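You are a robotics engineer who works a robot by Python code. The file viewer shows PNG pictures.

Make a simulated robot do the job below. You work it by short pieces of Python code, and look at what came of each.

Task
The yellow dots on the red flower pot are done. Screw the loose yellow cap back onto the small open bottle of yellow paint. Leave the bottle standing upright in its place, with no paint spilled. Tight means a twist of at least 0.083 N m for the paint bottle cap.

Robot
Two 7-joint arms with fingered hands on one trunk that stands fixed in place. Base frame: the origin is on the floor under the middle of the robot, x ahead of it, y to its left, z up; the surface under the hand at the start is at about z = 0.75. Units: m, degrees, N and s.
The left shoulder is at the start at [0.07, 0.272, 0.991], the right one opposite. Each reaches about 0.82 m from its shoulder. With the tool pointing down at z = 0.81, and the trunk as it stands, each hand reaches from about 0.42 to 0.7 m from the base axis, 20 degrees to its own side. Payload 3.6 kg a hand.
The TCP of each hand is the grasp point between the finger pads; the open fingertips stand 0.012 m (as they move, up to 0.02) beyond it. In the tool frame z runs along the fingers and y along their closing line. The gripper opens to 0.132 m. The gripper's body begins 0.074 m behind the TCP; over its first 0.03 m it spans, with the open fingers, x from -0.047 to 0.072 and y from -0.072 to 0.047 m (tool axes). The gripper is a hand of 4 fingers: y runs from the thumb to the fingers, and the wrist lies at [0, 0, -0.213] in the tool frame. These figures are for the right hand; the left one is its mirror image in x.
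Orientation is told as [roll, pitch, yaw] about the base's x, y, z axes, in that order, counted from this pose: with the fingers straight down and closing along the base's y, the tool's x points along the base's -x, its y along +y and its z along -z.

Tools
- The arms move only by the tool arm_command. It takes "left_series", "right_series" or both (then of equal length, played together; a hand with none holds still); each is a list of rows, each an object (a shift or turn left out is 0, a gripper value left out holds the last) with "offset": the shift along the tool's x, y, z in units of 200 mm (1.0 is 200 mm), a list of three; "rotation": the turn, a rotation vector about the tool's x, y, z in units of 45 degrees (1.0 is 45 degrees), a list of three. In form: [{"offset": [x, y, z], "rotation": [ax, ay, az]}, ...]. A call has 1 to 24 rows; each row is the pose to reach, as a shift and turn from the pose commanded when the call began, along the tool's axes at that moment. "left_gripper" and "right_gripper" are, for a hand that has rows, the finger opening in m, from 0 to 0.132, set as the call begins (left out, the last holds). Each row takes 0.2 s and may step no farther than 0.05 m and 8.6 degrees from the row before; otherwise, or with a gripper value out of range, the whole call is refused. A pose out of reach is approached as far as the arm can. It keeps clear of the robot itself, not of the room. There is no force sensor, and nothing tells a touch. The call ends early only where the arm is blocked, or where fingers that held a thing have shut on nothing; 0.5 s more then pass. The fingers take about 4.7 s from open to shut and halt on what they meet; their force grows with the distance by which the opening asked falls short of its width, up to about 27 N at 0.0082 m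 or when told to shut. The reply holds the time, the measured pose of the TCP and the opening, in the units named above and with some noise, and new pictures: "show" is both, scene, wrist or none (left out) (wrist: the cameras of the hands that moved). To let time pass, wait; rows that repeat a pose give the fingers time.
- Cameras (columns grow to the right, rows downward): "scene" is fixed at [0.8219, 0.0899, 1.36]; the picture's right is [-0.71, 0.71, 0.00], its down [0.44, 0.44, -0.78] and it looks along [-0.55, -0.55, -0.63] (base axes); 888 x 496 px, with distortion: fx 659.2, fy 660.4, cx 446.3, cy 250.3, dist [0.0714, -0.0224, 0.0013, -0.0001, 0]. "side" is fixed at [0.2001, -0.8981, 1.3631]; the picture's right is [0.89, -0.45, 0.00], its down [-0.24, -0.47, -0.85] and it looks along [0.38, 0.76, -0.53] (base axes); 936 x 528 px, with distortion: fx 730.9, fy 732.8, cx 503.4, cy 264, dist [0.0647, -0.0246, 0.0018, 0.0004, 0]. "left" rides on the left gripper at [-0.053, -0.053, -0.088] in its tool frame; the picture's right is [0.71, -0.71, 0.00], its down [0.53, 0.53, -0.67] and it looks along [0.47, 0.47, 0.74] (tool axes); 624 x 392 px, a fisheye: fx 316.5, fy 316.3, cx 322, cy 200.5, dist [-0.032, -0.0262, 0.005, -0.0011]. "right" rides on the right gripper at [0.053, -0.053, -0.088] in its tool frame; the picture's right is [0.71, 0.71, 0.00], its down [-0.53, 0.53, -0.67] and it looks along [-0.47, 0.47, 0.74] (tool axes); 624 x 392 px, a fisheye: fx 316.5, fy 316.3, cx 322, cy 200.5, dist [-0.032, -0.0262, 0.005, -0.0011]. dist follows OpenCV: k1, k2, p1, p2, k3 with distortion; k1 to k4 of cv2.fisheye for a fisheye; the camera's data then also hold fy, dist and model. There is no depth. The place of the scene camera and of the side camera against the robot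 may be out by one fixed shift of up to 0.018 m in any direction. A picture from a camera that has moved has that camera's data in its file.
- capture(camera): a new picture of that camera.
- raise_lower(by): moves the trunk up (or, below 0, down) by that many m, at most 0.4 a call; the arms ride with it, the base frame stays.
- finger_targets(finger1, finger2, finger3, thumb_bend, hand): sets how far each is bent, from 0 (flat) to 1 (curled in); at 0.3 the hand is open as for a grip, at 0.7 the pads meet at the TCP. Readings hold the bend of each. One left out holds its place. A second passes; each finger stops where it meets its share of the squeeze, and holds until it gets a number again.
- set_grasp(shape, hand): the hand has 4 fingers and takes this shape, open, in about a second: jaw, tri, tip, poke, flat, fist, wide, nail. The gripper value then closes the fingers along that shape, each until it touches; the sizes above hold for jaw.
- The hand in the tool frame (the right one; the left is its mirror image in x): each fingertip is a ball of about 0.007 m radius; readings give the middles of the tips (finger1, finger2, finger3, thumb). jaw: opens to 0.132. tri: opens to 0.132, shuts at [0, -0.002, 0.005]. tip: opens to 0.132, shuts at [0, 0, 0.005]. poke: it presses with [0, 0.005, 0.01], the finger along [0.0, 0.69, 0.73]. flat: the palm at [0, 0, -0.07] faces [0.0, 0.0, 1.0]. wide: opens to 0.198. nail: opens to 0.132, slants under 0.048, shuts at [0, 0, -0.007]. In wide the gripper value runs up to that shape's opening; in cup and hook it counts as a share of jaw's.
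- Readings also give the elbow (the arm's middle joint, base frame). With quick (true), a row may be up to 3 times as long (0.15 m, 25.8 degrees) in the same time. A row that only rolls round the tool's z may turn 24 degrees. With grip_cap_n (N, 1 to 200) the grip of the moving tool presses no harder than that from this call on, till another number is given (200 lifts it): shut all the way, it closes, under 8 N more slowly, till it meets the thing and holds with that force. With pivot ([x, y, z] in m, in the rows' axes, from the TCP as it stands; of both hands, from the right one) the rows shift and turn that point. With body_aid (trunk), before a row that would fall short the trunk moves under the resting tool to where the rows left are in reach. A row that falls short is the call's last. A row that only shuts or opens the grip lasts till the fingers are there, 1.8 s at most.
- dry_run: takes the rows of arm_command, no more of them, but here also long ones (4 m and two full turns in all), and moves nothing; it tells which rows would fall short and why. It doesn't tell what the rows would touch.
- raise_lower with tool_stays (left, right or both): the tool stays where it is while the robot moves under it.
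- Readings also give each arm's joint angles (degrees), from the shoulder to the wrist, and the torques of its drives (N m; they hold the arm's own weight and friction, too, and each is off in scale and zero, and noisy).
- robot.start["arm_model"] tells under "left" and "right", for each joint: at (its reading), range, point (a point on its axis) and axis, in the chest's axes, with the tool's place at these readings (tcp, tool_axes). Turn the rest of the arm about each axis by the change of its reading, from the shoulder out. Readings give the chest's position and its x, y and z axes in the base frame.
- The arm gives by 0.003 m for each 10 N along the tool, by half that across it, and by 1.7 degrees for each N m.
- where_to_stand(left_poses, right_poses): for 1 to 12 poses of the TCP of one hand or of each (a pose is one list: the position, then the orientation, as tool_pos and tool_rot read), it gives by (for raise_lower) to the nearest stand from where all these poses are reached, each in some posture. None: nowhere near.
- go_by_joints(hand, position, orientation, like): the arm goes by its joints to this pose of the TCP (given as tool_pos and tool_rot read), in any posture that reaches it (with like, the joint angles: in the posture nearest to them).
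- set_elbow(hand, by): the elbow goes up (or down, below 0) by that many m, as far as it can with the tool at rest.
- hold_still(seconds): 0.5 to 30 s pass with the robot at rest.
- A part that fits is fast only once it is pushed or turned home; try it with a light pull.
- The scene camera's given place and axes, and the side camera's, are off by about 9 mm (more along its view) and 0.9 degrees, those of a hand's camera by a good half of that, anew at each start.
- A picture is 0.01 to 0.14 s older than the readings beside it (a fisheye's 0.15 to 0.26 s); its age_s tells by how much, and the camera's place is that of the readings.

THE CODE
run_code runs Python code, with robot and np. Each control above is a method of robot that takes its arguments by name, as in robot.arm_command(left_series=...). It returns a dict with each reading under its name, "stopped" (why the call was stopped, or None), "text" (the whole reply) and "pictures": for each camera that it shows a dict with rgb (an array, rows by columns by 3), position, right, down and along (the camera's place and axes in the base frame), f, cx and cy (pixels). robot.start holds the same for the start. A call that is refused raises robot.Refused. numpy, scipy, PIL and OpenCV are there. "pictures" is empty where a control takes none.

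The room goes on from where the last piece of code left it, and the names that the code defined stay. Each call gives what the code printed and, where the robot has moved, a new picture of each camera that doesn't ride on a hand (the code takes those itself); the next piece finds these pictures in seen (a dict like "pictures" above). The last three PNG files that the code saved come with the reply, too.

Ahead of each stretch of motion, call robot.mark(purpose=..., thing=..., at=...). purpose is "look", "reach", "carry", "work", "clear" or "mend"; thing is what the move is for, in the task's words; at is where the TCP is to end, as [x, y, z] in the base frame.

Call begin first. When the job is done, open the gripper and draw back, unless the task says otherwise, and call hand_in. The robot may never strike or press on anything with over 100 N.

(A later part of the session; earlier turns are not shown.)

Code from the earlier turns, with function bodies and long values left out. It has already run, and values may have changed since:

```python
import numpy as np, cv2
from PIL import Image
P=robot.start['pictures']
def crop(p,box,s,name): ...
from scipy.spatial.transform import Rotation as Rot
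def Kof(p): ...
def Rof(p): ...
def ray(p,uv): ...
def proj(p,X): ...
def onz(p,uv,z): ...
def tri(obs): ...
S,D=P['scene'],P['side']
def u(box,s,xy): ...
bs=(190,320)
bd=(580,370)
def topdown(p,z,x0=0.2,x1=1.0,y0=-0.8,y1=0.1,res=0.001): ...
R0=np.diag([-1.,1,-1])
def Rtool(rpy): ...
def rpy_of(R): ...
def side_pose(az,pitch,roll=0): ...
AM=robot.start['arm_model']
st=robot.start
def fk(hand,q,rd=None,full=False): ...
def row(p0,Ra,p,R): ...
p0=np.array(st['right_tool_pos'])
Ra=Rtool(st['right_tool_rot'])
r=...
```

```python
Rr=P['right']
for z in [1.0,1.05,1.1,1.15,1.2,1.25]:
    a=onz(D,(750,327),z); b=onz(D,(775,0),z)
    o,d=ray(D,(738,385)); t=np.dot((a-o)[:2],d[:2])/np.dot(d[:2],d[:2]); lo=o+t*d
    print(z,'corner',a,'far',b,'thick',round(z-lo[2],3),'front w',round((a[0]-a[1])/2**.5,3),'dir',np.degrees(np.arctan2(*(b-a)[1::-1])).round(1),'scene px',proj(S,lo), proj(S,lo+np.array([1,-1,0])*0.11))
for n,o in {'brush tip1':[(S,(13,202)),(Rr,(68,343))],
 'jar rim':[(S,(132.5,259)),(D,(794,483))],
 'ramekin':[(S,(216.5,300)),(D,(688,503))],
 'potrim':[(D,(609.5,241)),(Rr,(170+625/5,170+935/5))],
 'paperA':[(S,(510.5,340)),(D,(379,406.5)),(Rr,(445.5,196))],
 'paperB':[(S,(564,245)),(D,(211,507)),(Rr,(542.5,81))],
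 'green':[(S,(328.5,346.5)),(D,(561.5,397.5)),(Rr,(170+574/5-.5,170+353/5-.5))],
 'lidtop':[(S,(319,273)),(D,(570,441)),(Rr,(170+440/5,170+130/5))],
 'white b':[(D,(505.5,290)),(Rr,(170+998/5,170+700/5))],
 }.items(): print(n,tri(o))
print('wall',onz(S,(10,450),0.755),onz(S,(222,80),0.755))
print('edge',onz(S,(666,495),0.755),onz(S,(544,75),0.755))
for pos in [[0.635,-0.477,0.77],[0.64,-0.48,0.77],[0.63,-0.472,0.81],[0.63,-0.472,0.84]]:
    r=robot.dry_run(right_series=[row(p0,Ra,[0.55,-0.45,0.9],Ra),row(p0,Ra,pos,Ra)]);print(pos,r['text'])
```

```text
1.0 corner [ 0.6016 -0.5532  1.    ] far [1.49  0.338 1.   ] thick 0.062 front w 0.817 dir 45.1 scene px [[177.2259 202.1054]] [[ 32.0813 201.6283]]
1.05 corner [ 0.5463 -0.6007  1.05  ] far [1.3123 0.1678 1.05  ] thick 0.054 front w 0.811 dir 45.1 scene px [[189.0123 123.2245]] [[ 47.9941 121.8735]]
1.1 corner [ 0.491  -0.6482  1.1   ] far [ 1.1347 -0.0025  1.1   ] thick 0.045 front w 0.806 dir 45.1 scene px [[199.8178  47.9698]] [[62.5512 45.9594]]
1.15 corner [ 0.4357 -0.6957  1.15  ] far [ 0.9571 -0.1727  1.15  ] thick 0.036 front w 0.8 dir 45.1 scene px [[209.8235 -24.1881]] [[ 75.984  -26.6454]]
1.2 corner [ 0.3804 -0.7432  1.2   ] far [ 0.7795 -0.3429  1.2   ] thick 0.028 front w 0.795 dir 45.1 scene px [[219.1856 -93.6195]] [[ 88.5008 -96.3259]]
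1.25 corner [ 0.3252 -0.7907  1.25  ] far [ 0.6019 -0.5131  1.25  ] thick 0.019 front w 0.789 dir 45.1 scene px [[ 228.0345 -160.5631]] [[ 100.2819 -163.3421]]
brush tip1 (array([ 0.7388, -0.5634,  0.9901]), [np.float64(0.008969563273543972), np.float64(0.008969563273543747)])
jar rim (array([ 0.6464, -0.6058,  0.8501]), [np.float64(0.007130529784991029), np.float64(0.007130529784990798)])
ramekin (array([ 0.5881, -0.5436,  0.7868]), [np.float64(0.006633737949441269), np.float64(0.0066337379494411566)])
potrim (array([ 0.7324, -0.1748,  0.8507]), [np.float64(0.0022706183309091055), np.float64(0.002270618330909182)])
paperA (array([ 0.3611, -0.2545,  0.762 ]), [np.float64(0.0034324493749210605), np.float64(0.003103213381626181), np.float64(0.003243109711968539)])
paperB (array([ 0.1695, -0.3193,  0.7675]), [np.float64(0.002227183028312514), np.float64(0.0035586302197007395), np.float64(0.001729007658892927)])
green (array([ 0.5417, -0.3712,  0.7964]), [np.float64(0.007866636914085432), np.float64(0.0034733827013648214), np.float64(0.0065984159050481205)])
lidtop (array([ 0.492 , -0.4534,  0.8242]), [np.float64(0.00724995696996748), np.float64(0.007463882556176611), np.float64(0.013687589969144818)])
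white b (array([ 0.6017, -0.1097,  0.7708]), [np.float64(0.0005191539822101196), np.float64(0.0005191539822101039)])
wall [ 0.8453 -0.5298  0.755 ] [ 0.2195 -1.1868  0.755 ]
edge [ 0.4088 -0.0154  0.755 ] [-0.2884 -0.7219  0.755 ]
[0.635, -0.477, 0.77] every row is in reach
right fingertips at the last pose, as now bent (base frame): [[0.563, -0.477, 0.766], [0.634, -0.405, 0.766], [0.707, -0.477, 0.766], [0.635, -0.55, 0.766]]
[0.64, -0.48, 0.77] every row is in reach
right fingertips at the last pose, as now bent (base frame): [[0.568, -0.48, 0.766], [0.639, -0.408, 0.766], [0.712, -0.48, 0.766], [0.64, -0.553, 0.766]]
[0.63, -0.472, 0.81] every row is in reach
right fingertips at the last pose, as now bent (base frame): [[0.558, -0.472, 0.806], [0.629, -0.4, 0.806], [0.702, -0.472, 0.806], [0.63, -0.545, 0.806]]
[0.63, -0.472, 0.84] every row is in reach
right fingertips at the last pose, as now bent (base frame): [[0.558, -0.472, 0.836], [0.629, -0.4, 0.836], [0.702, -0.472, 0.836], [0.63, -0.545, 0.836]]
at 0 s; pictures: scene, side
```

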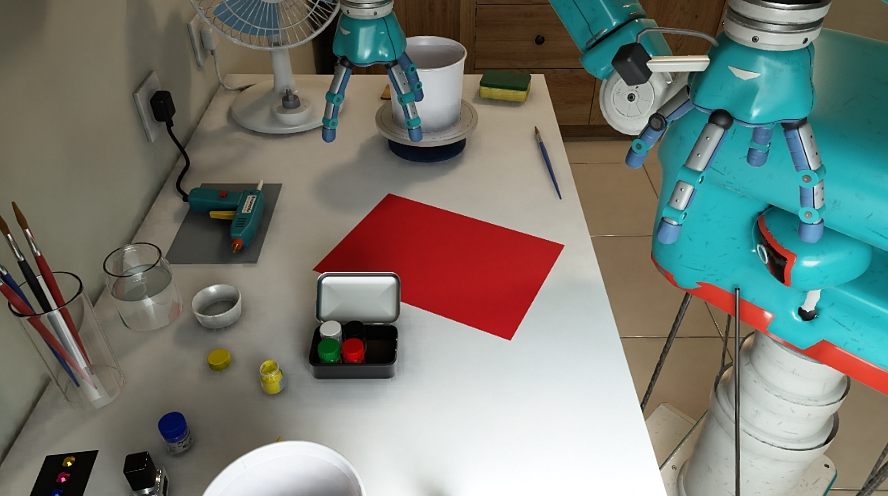

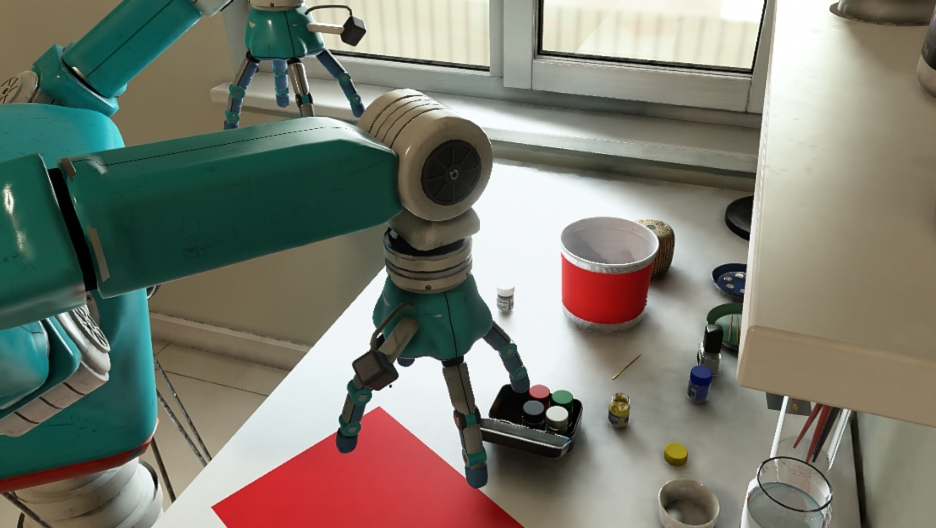

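```python
LOG=[]; PIC={'start':dict(P)}; RD={'start':st}
cmd={'right':[np.array([0.345,-0.494,0.9643]),0.0]}   # commanded position and yaw (tool straight down)
def Ry(y): return Rtool([0,0,y])
def rows_r(path):
    p0,y0=cmd['right']; Ra=Ry(y0)
    return [{'offset':[float(v) for v in Ra.T@(np.array(p)-p0)/0.2],'rotation':[0,0,float(-(y-y0)/45)]} for p,y in path]
def ease(n):
    t=np.arange(1,n+1)/n; return 0.5*t+0.5*(3*t**2-2*t**3)
def line(p1,y1,n):
    p0,y0=cmd['right']; return [(p0+(np.array(p1)-p0)*s,y0+(y1-y0)*s) for s in ease(n)]
def show(r,h='right'):
    print('t',r['t'],'stopped',r['stopped'])
    for k in ['tool_pos','tool_rot','opening','bend','fingertips','joint angles','joint torques','elbow']: print(' ',k,r[h+'_'+k])
    print('  chest',r['chest position'])
def go(path,name=None,**kw):
    r=robot.arm_command(right_series=rows_r(path),**kw); LOG.append(r)
    cmd['right']=[np.array(path[-1][0],float),path[-1][1]]
    show(r); print('  cmd',cmd['right'])
    if r['stopped']: print(r['text'])
    if name: snap(name,r)
    return r
def snap(name,r):
    RD[name]=r; PIC[name]={c:robot.capture(camera=c)['pictures'][c] for c in ['scene','side','right']}
robot.mark(purpose='reach',thing='loose yellow cap',at=[0.63,-0.472,0.775])
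r=go(line([0.53,-0.48,0.885],55,8),'a1',right_gripper=0.085)
print(r['text'])
Image.fromarray(PIC['a1']['right']['rgb']).resize((1872,1176),Image.BICUBIC).save('r.png')
print({a:b for a,b in PIC['a1']['right'].items() if a!='rgb'})
```

```text
t 2.8 stopped None
  tool_pos [0.5298, -0.4807, 0.8871]
  tool_rot [0.1, 0.0, 55.1]
  opening 0.0842
  bend [0.44, 0.44, 0.44, 0.45]
  fingertips [[0.0489, 0.0003, 0.0059], [0.0002, 0.0484, 0.0053], [-0.0489, 0.001, 0.0045], [0.0006, -0.049, 0.0047]]
  joint angles [-50.8, 146.5, 44.6, 60.9, -46.2, 82.0, 35.8]
  joint torques [13.24, 2.13, 3.1, -4.68, -0.03, -0.11, 0.19]
  elbow [0.2407, -0.4652, 1.1223]
  chest [0.0318, 0.0004, 0.9612]
  cmd [array([ 0.53 , -0.48 ,  0.885]), np.float64(55.0)]
t: 2.8
left_tool_pos: [0.3484, -0.0624, 1.055]
left_tool_rot: [-0.1, 0.1, 0.0]
left_opening: 0.1319
left_shape: jaw
left_bend: [0.3, 0.3, 0.3, 0.3]
left_fingertips: [[-0.0726, 0.0004, 0.0049], [-0.001, 0.0736, 0.0049], [0.073, 0.0005, 0.0044], [0.0, -0.073, 0.0053]]
left_joint angles: [134.8, 22.8, -65.7, 72.7, -56.6, 105.8, -2.1]
left_joint torques: [12.46, 4.37, 4.07, -1.29, -0.12, -0.07, -0.04]
left_elbow: [0.3156, 0.2099, 1.1775]
right_tool_pos: [0.5298, -0.4807, 0.8871]
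right_tool_rot: [0.1, 0.0, 55.1]
right_opening: 0.0842
right_shape: jaw
right_bend: [0.44, 0.44, 0.44, 0.45]
right_fingertips: [[0.0489, 0.0003, 0.0059], [0.0002, 0.0484, 0.0053], [-0.0489, 0.001, 0.0045], [0.0006, -0.049, 0.0047]]
right_joint angles: [-50.8, 146.5, 44.6, 60.9, -46.2, 82.0, 35.8]
right_joint torques: [13.24, 2.13, 3.1, -4.68, -0.03, -0.11, 0.19]
right_elbow: [0.2407, -0.4652, 1.1223]
right joints allow a turn about the tool's z of: [130.0, -210.0]
trunk travel left (down, up): [-0.239, 0.436]
chest position: [0.0318, 0.0004, 0.9612]
chest axes: [[0.9889, 0.0002, -0.1488], [-0.0002, 1.0, 0.0001], [0.1488, -0.0001, 0.9889]]
{'position': array([ 0.543 , -0.5548,  0.9749]), 'right': array([-0.984 , -0.178 , -0.0011]), 'down': array([-0.1331,  0.732 ,  0.6682]), 'along': array([-0.1181,  0.6576, -0.744 ]), 'f': 316.5, 'cx': 322.0, 'cy': 200.5, 'fy': 316.3, 'dist': array([-0.032 , -0.0262,  0.005 , -0.0011]), 'model': 'fisheye', 'age_s': 0.23}
at 3 s; pictures: scene, side, r.png
```

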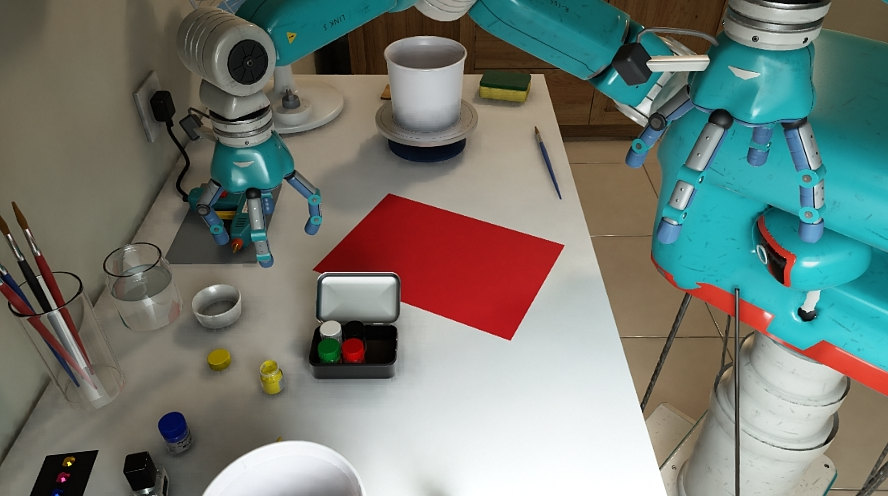

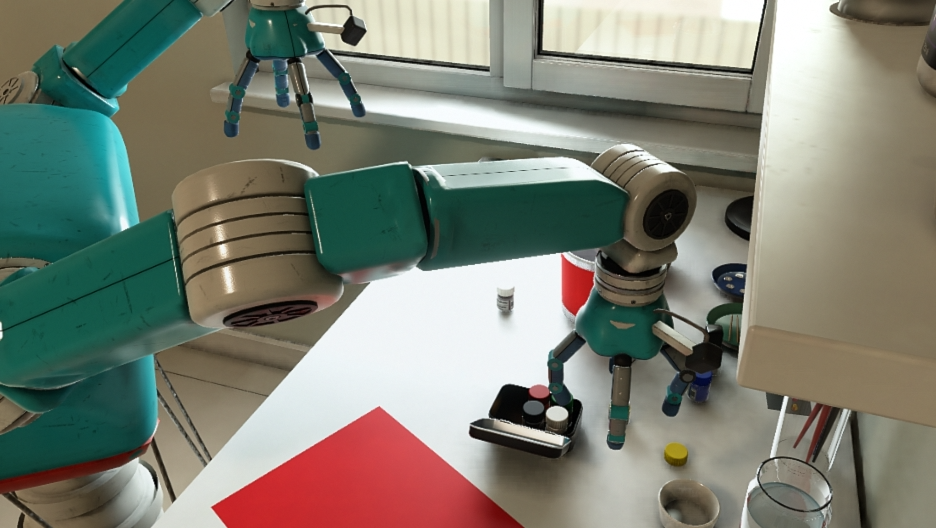

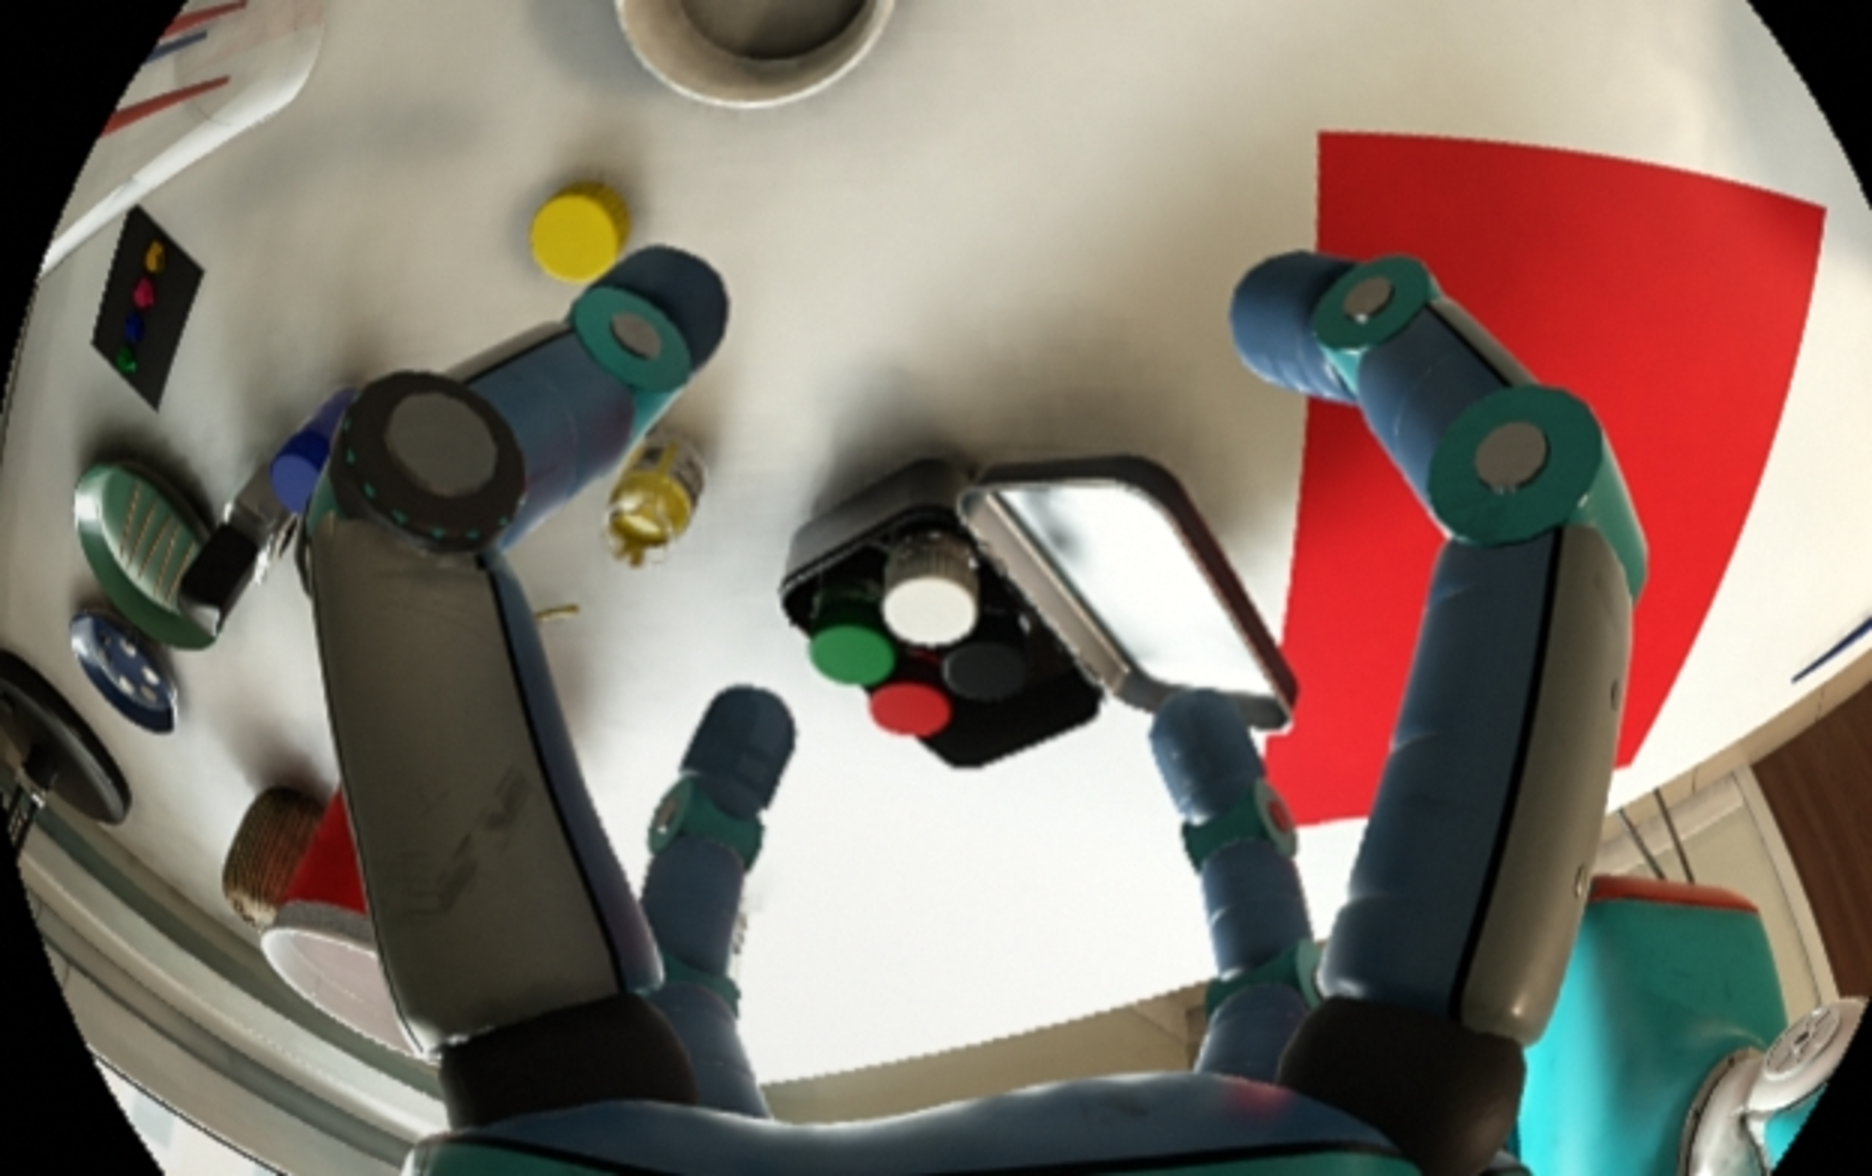

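```python
def avgcap(c,n=6):
    ps=[robot.capture(camera=c)['pictures'][c] for _ in range(n)]
    p=dict(ps[-1]); p['rgb']=np.mean([q['rgb'] for q in ps],0).round().astype(np.uint8)
    for k in ['position','right','down','along']: p[k]=np.mean([q[k] for q in ps],0)
    if c in('right','left'): print('cam pos sd',np.std([q['position'] for q in ps],0))
    return p
def snap(name,r):
    RD[name]=r; PIC[name]={c:avgcap(c,4) for c in ['scene','side','right']}
snap('a1',r)
def sheet(items,name,half=20,s=8,cols=5):
    tiles=[]
    for lab,p,uv in items:
        x0,y0=int(round(uv[0]))-half,int(round(uv[1]))-half
        im=np.array(Image.fromarray(p['rgb']).crop((x0,y0,x0+2*half,y0+2*half)).resize((2*half*s,)*2,Image.BICUBIC))
        c=(int(round((uv[0]-x0+.5)*s-.5)),int(round((uv[1]-y0+.5)*s-.5)))
        cv2.drawMarker(im,c,(0,255,255),cv2.MARKER_CROSS,12,1); cv2.putText(im,lab,(3,14),0,0.5,(255,0,255),1)
        tiles.append(im)
    while len(tiles)%cols: tiles.append(np.zeros_like(tiles[0]))
    Image.fromarray(np.vstack([np.hstack(tiles[i:i+cols]) for i in range(0,len(tiles),cols)])).save(name)
def sc(xy,s): return ((xy[0]+.5)/s-.5,(xy[1]+.5)/s-.5)
OBS={}
OBS[('a1','right')]={k:sc(v,3) for k,v in dict(cap=(576,238),green=(852,654),white=(930,611),red=(911,709),black=(984,670),pC=(1319,131),pD=(1827,208),pB=(1631,764),tp=(579,608),cardA=(204,271),cardB=(135,205),blue=(298,481),brush=(1791,681),gemY=(154,258),gemR=(144,294)).items()}
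OBS[('start','right')]={**{k:sc(v,2) for k,v in dict(pA=(891,393),pB=(1086,162),pC=(464,201)).items()},**{k:u((170,170),5,v) for k,v in dict(green=(574,353),white=(560,279),red=(680,356),black=(671,282),tp=(476,447),tq=(428,552)).items()}}
OBS[('start','scene')]={**{k:sc(v,2) for k,v in dict(pA=(1021,681),pB=(1129,491),pC=(625,540),pD=(778,386),green=(657,693),red=(706,693),white=(661,657),blue=(343,844),cardA=(197,900),brush=(1122,399),gemY=(138,923),gemR=(126,955)).items()},'cap':u(bs,8,(230,293))}
OBS[('start','side')]={**{k:sc(v,2) for k,v in dict(pA=(759,813),pB=(422,1015),green=(1124,795),red=(1078,783),white=(1113,827),black=(1067,816),blue=(1402,744),tp=(1225,759),tq=(1282,708)).items()},'cap':u(bd,8,(769,645))}
items=[(f'{n[0]}{c[:2]} {k}',PIC[n][c],uv) for (n,c),o in OBS.items() for k,uv in o.items()]
sheet(items[:24],'a.png',half=18,s=8,cols=6);sheet(items[24:],'b.png',half=18,s=8,cols=6)
```

```text
cam pos sd [0. 0. 0.]
at 3 s; pictures: a.png, b.png
```

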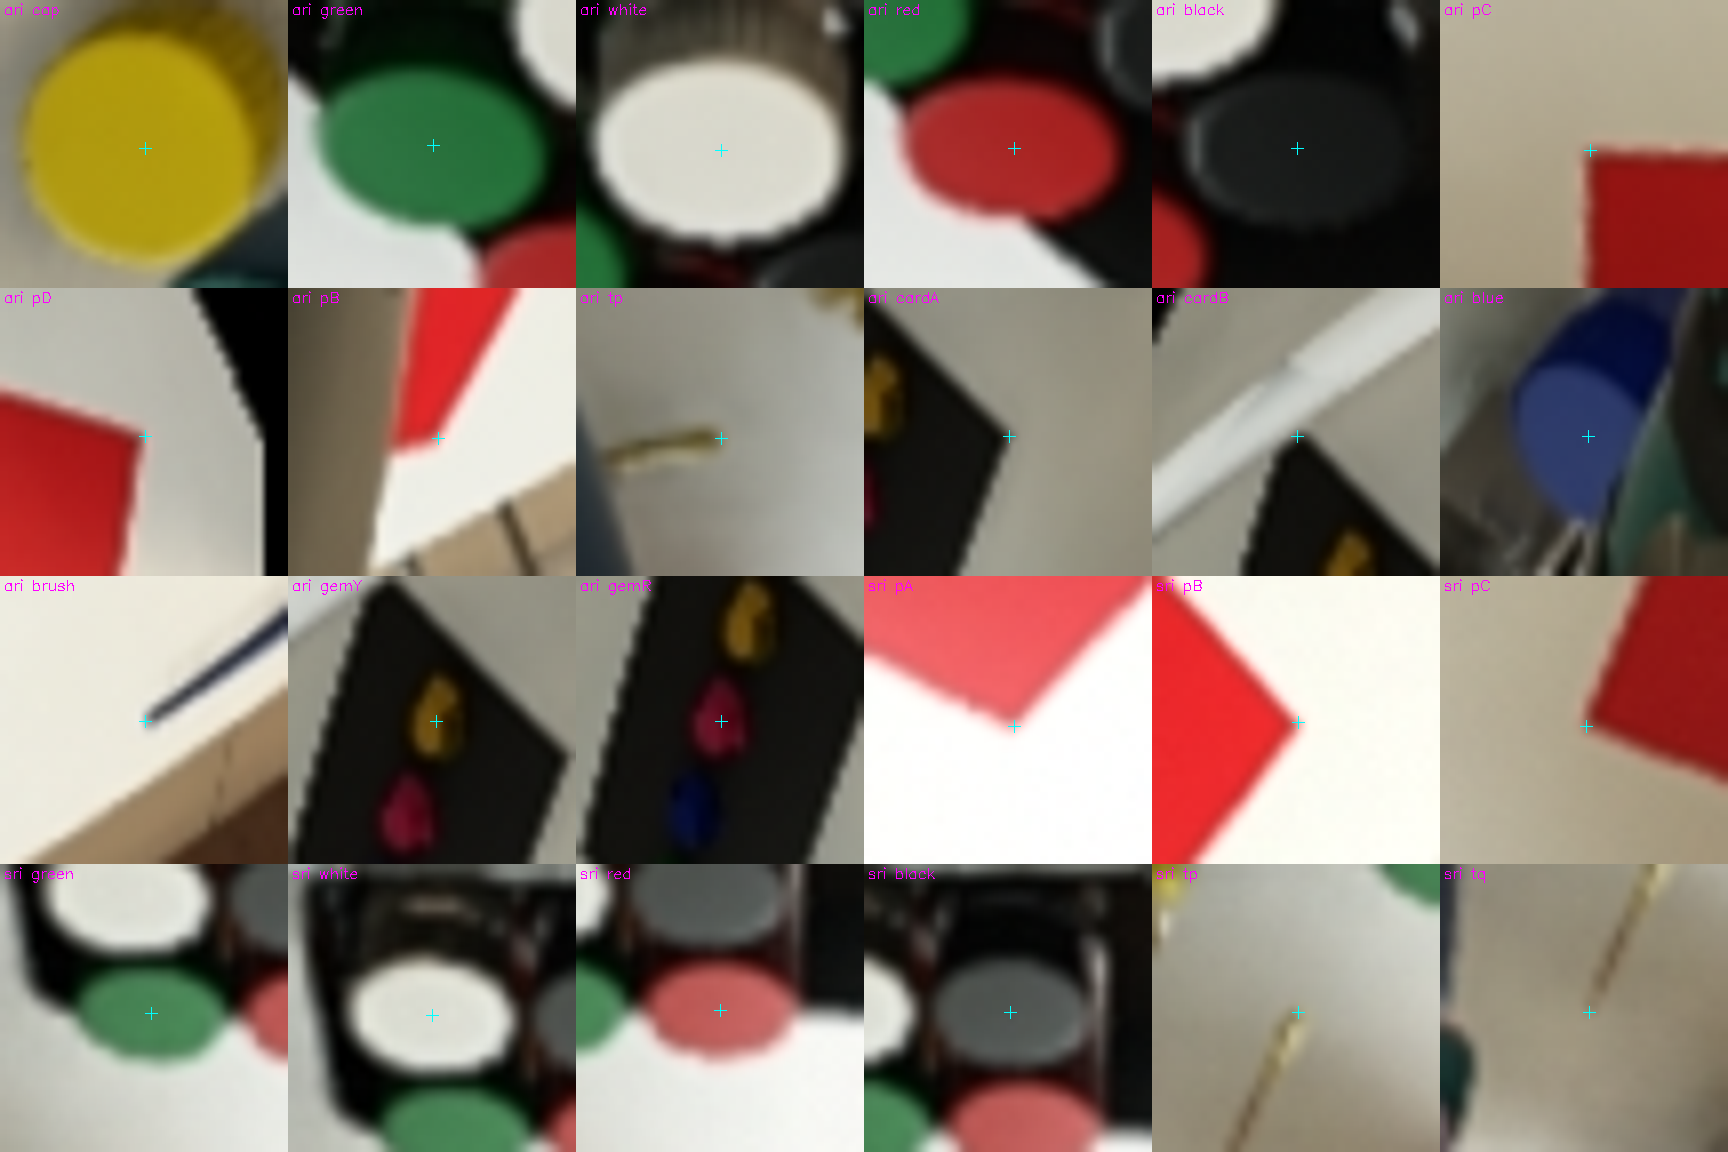

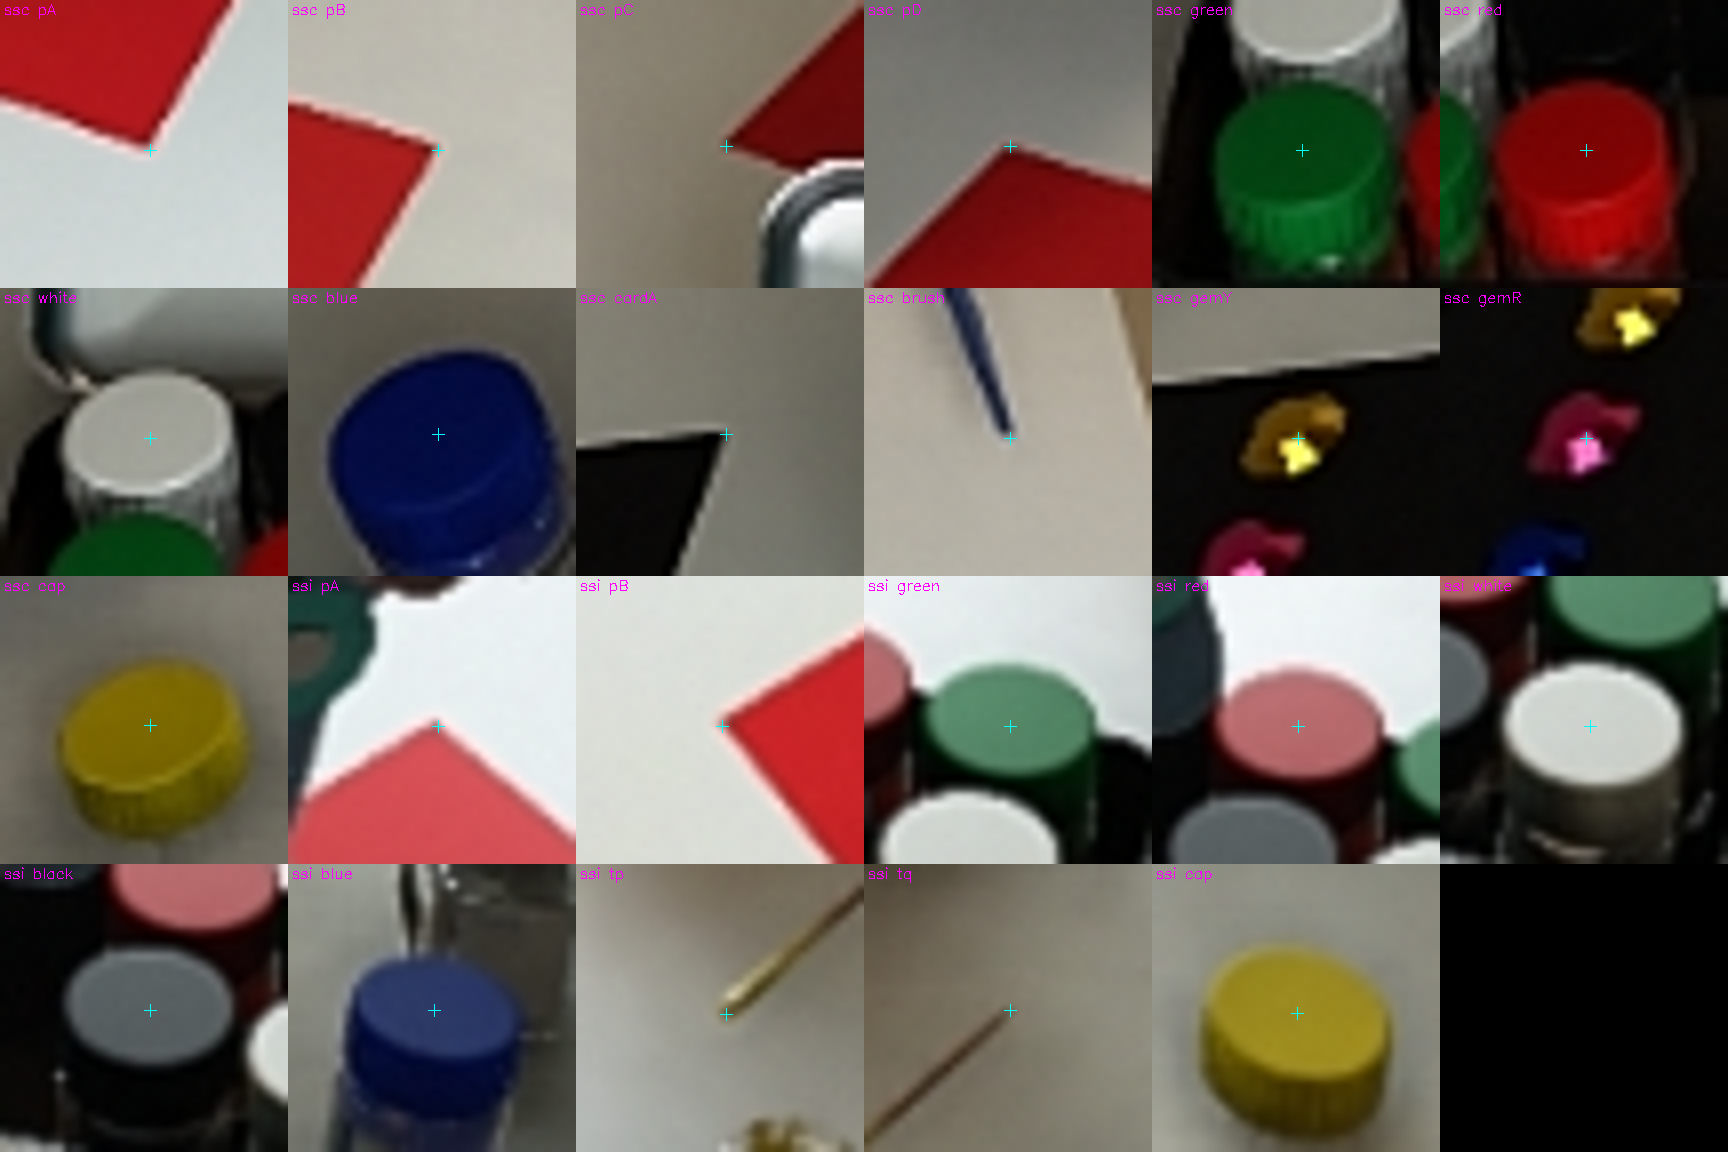

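```python
from scipy.optimize import least_squares
OBS[('a1','right')]['cap']=sc((574,238),3)
TIPS={('a1','right'):{('right',3):sc((675,298),3),('right',0):sc((1285,305),3),('right',2):sc((752,722),3),('right',1):sc((1192,727),3)},
('start','right'):{('right',3):sc((345,118),2),('right',0):sc((960,127),2),('right',2):sc((449,522),2),('right',1):sc((846,523),2)}}
def tipsW(r,h): return np.array(r[h+'_tool_pos'])+np.array(r[h+'_fingertips'])@Rtool(r[h+'_tool_rot']).T
def autotips(n,c,pts):
    d={}
    for uv in pts:
        best=min([(np.linalg.norm(proj(PIC[n][c],tipsW(RD[n],h)[i])[0]-uv),h,i) for h in['left','right'] for i in range(4)])
        d[best[1:]]=uv
    TIPS[(n,c)]=d
autotips('start','scene',[sc(v,2) for v in [(658,271),(831,269),(1268,320),(1337,467),(1622,465),(1514,317)]])
autotips('start','side',[sc(v,2) for v in [(693,888),(954,957),(1043,768),(812,716)]])
autotips('a1','scene',[(221,240),(266,260),(311,229)])
autotips('a1','side',[(615,441),(670,409),(564,399),(231,130),(312,142),(359,110),(282,101)])
def adj(p,x):
    q=dict(p);R=Rof(p);q['position']=np.array(p['position'])+R@x[:3];R=R@Rot.from_rotvec(x[3:6]).as_matrix()
    q['right'],q['down'],q['along']=R.T;return q
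FLAT={'pA':0.0003,'pB':0.0003,'pC':0.0003,'pD':0.0003,'cardA':0.0005,'cardB':0.0005,'tp':0.001,'tq':0.001}
def bundle(verbose=True):
    global CAL,LM,ZT
    names=sorted({k for o in OBS.values() for k in o}); shots=sorted({n for n,c in OBS if c=='right'})
    X0=[]
    for k in names:
        ob=[(PIC[n][c],o[k]) for (n,c),o in OBS.items() if k in o]
        X0.append(tri(ob)[0] if len(ob)>1 else onz(*ob[0],0.755))
    ci={'scene':0,'side':6,'right':12}; b=19+6*len(shots)
    def cam(x,n,c):
        p=adj(PIC[n][c],x[ci[c]:ci[c]+6])
        if c=='right' and n in shots: i=19+6*shots.index(n); p=adj(p,x[i:i+6])
        return p
    def res(x,pr=False):
        out=[x[0:3]/0.012,x[3:6]/0.012,x[6:9]/0.012,x[9:12]/0.012,x[12:15]/0.004,x[15:18]/0.007]
        for i in range(len(shots)): out+=[x[19+6*i:22+6*i]/0.0004,x[22+6*i:25+6*i]/0.0012]
        L=dict(zip(names,x[b:].reshape(-1,3)))
        for (n,c),o in OBS.items():
            e=proj(cam(x,n,c),[L[k] for k in o])-np.array(list(o.values())); out.append(e.ravel()/0.4)
            if pr: print(n,c,{k:round(float(np.linalg.norm(v)),1) for k,v in zip(o,e)})
        for (n,c),o in TIPS.items():
            e=proj(cam(x,n,c) if c!='right' else adj(PIC[n][c],x[12:18]),[tipsW(RD[n],h)[i] for h,i in o])-np.array(list(o.values())); out.append(e.ravel()/(3 if c=='right' else 1.3))
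            if pr: print('tips',n,c,e.round(1).tolist())
        out.append(np.array([(L[k][2]-x[18]-d)/0.0004 for k,d in FLAT.items() if k in L]))
        return np.concatenate(out)
    x=np.concatenate([np.zeros(18),[0.755],np.zeros(6*len(shots)),np.ravel(X0)])
    s=least_squares(res,x,loss='soft_l1',f_scale=2,x_scale=0.001); x=s.x; res(x,verbose)
    sd=np.sqrt(np.diag(np.linalg.inv(s.jac.T@s.jac)))
    CAL={c:x[i:i+6] for c,i in ci.items()}; LM=dict(zip(names,x[b:].reshape(-1,3))); ZT=x[18]
    print(CAL,'table',ZT,sd[18])
    for k,v in zip(names,sd[b:].reshape(-1,3)): print(k,LM[k],v)
    return lambda n,c: cam(x,n,c)
CAM=bundle()
print(np.linalg.norm(LM['pA']-LM['pB']),np.linalg.norm(LM['pA']-LM['pC']))
```

```text
a1 right {'cap': 0.1, 'green': 0.1, 'white': 0.0, 'red': 0.3, 'black': 0.2, 'pC': 0.3, 'pD': 0.2, 'pB': 0.6, 'tp': 0.2, 'cardA': 0.2, 'cardB': 0.0, 'blue': 0.8, 'brush': 0.2, 'gemY': 0.2, 'gemR': 0.1}
start right {'pA': 0.1, 'pB': 0.5, 'pC': 0.6, 'green': 0.1, 'white': 0.2, 'red': 0.4, 'black': 0.1, 'tp': 0.5, 'tq': 0.3}
start scene {'pA': 0.4, 'pB': 0.3, 'pC': 0.4, 'pD': 0.4, 'green': 0.1, 'red': 0.3, 'white': 0.2, 'blue': 0.3, 'cardA': 0.2, 'brush': 0.1, 'gemY': 0.1, 'gemR': 0.0, 'cap': 0.2}
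start side {'pA': 0.5, 'pB': 0.2, 'green': 0.2, 'red': 0.2, 'white': 0.3, 'black': 0.2, 'blue': 0.6, 'tp': 0.4, 'tq': 0.2, 'cap': 0.0}
tips a1 right [[-2.2, 1.6], [1.5, 2.2], [0.7, 1.7], [0.6, -1.8]]
tips start right [[-2.7, 0.6], [3.8, -0.0], [1.9, -0.8], [1.4, -0.9]]
tips start scene [[0.7, 0.6], [-0.7, 1.5], [1.9, 0.4], [0.6, -0.2], [-0.7, 0.8], [0.9, -0.2]]
tips start side [[1.0, -0.3], [-0.7, -1.2], [-3.1, 0.7], [-0.0, 1.7]]
tips a1 scene [[0.5, -1.9], [-0.4, -0.0], [-2.7, -0.1]]
tips a1 side [[0.9, 0.7], [-0.1, 0.1], [1.8, -0.8], [-1.1, 0.0], [-0.2, 0.9], [-2.4, 1.0], [0.6, -0.1]]
{'scene': array([ 0.0057,  0.0036,  0.0049, -0.0101,  0.0091,  0.0083]), 'side': array([-0.0005,  0.0012,  0.0005, -0.0036, -0.0019, -0.0034]), 'right': array([-0.0014,  0.0003, -0.0011, -0.0048,  0.0022, -0.0048])} table 0.7509603770370242 0.0007180308717612652
black [ 0.5051 -0.3649  0.79  ] [0.0005 0.0007 0.0009]
blue [ 0.7149 -0.3983  0.7884] [0.0007 0.0007 0.0008]
brush [ 0.0735 -0.38    0.7516] [0.0016 0.0011 0.0011]
cap [ 0.6278 -0.4664  0.7624] [0.0006 0.0006 0.0008]
cardA [ 0.776  -0.4516  0.7517] [0.0008 0.0009 0.0007]
cardB [ 0.8128 -0.4794  0.7515] [0.0014 0.001  0.0008]
gemR [ 0.8131 -0.4449  0.7529] [0.0008 0.0009 0.0009]
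gemY [ 0.802  -0.4587  0.7534] [0.0008 0.0009 0.0009]
green [ 0.5426 -0.3642  0.7898] [0.0005 0.0006 0.0007]
pA [ 0.3613 -0.2431  0.751 ] [0.0006 0.0007 0.0007]
pB [ 0.1629 -0.3073  0.751 ] [0.0008 0.0008 0.0008]
pC [ 0.4521 -0.5236  0.7515] [0.0006 0.0006 0.0008]
pD [ 0.2524 -0.5883  0.7514] [0.0014 0.001  0.0008]
red [ 0.5233 -0.3443  0.79  ] [0.0005 0.0006 0.0007]
tp [ 0.6381 -0.3286  0.7519] [0.0008 0.0009 0.0008]
tq [ 0.7003 -0.303   0.7519] [0.0012 0.0011 0.0008]
white [ 0.5237 -0.3846  0.7903] [0.0005 0.0006 0.0007]
0.2085998810387453 0.2948261098049182
at 3 s; pictures: none, as the robot has not moved
```

```python
def circ(c,r,z,n=60):
    a=np.linspace(0,2*np.pi,n); return np.stack([c[0]+r*np.cos(a),c[1]+r*np.sin(a),np.full(n,z)],1)
def over(p,center,curves,half=25,size=520):
    uv=proj(p,center)[0]; x0,y0=int(round(uv[0]))-half,int(round(uv[1]))-half; s=size/(2*half)
    im=np.array(Image.fromarray(p['rgb']).crop((x0,y0,x0+2*half,y0+2*half)).resize((size,size),Image.BICUBIC))
    for i,cv in enumerate(curves):
        q=(proj(p,cv)-[x0,y0]+.5)*s-.5
        for a in q: cv2.circle(im,(int(round(a[0])),int(round(a[1]))),1,[(255,0,0),(0,0,255),(0,255,255),(255,0,255),(0,255,0)][i%5],-1)
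    return im
cs=[CAM('a1','scene'),CAM('start','side'),CAM('a1','right')]
M,e=tri([(cs[0],u(bs,8,(635,383))),(cs[1],u(bd,8,(328,235))),(cs[2],sc((638,534),3))]);print(M,e)
C=LM['cap']
a=np.hstack([over(p,C-[0,0,.005],[circ(C,0.0135,C[2]),circ(C,0.0135,ZT)]) for p in cs])
b=np.hstack([over(p,M-[0,0,.018],[circ(M,0.0108,M[2]),circ(M,0.0135,ZT),circ(M,0.0135,ZT+0.022)],half=28) for p in cs])
c=np.hstack([over(p,M-[0,0,.018],[],half=28) for p in cs])
Image.fromarray(np.vstack([a,b,c])).save('a.png')
```

```text
[ 0.6048 -0.3914  0.7838] [np.float64(8.944468393589358e-05), np.float64(0.0003454250412170501), np.float64(0.00032015821794543174)]
at 3 s; pictures: a.png
```

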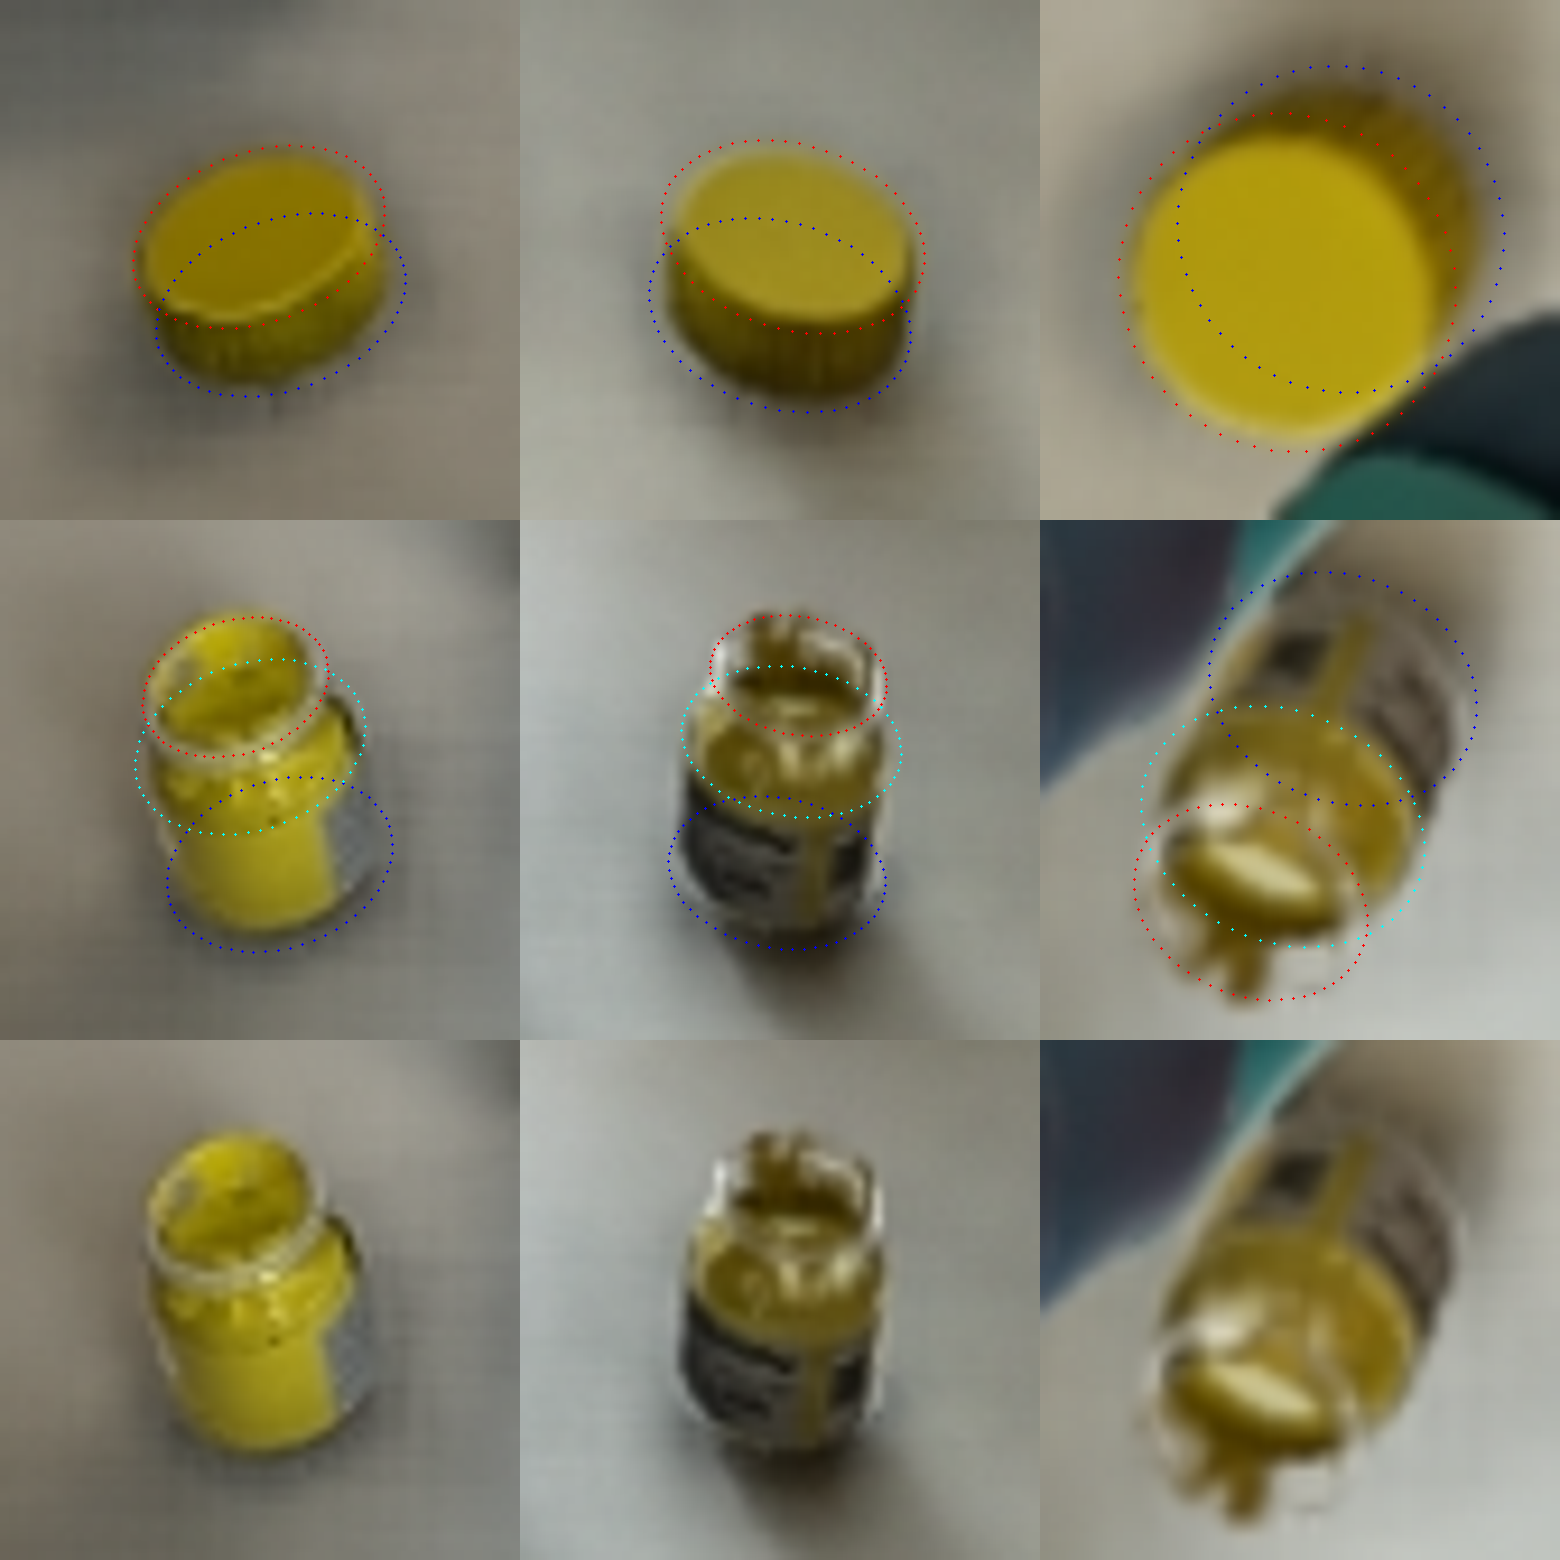

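```python
robot.mark(purpose='reach',thing='loose yellow cap',at=[0.628,-0.466,0.765])
try:
    r=go(line([0.6278,-0.4664,0.797],205,10),'a2',right_gripper=0.042)
except robot.Refused as e:
    print('refused',e)
    r=go(line([0.6278,-0.4664,0.797],205,23),'a2',right_gripper=0.042)
Image.fromarray(PIC['a2']['right']['rgb']).resize((1872,1176),Image.BICUBIC).save('r.png')
p=adj(PIC['a2']['right'],CAL['right']);print(proj(p,LM['cap'])*3+1)
```

```text
refused row 1 steps farther than a row can; nothing moved
t 4.3 stopped None
  tool_pos [0.5491, -0.4759, 0.8669]
  tool_rot [-0.2, 0.4, 87.4]
  opening 0.043
  bend [0.58, 0.58, 0.58, 0.57]
  fingertips [[0.0269, 0.0004, 0.0048], [-0.0001, 0.0262, 0.005], [-0.0273, 0.0002, 0.0049], [0.0005, -0.028, 0.0051]]
  joint angles [-66.3, 146.7, 68.1, 54.8, -59.7, 86.5, 6.5]
  joint torques [14.33, -2.37, 3.25, -3.22, -0.06, -0.21, 0.24]
  elbow [0.2607, -0.471, 1.0839]
  chest [0.0322, -0.0, 0.9619]
  cmd [array([ 0.6278, -0.4664,  0.797 ]), np.float64(205.0)]
cam pos sd [0. 0. 0.]
[[652.6992  77.3287]]
at 4 s; pictures: scene, side, r.png
```

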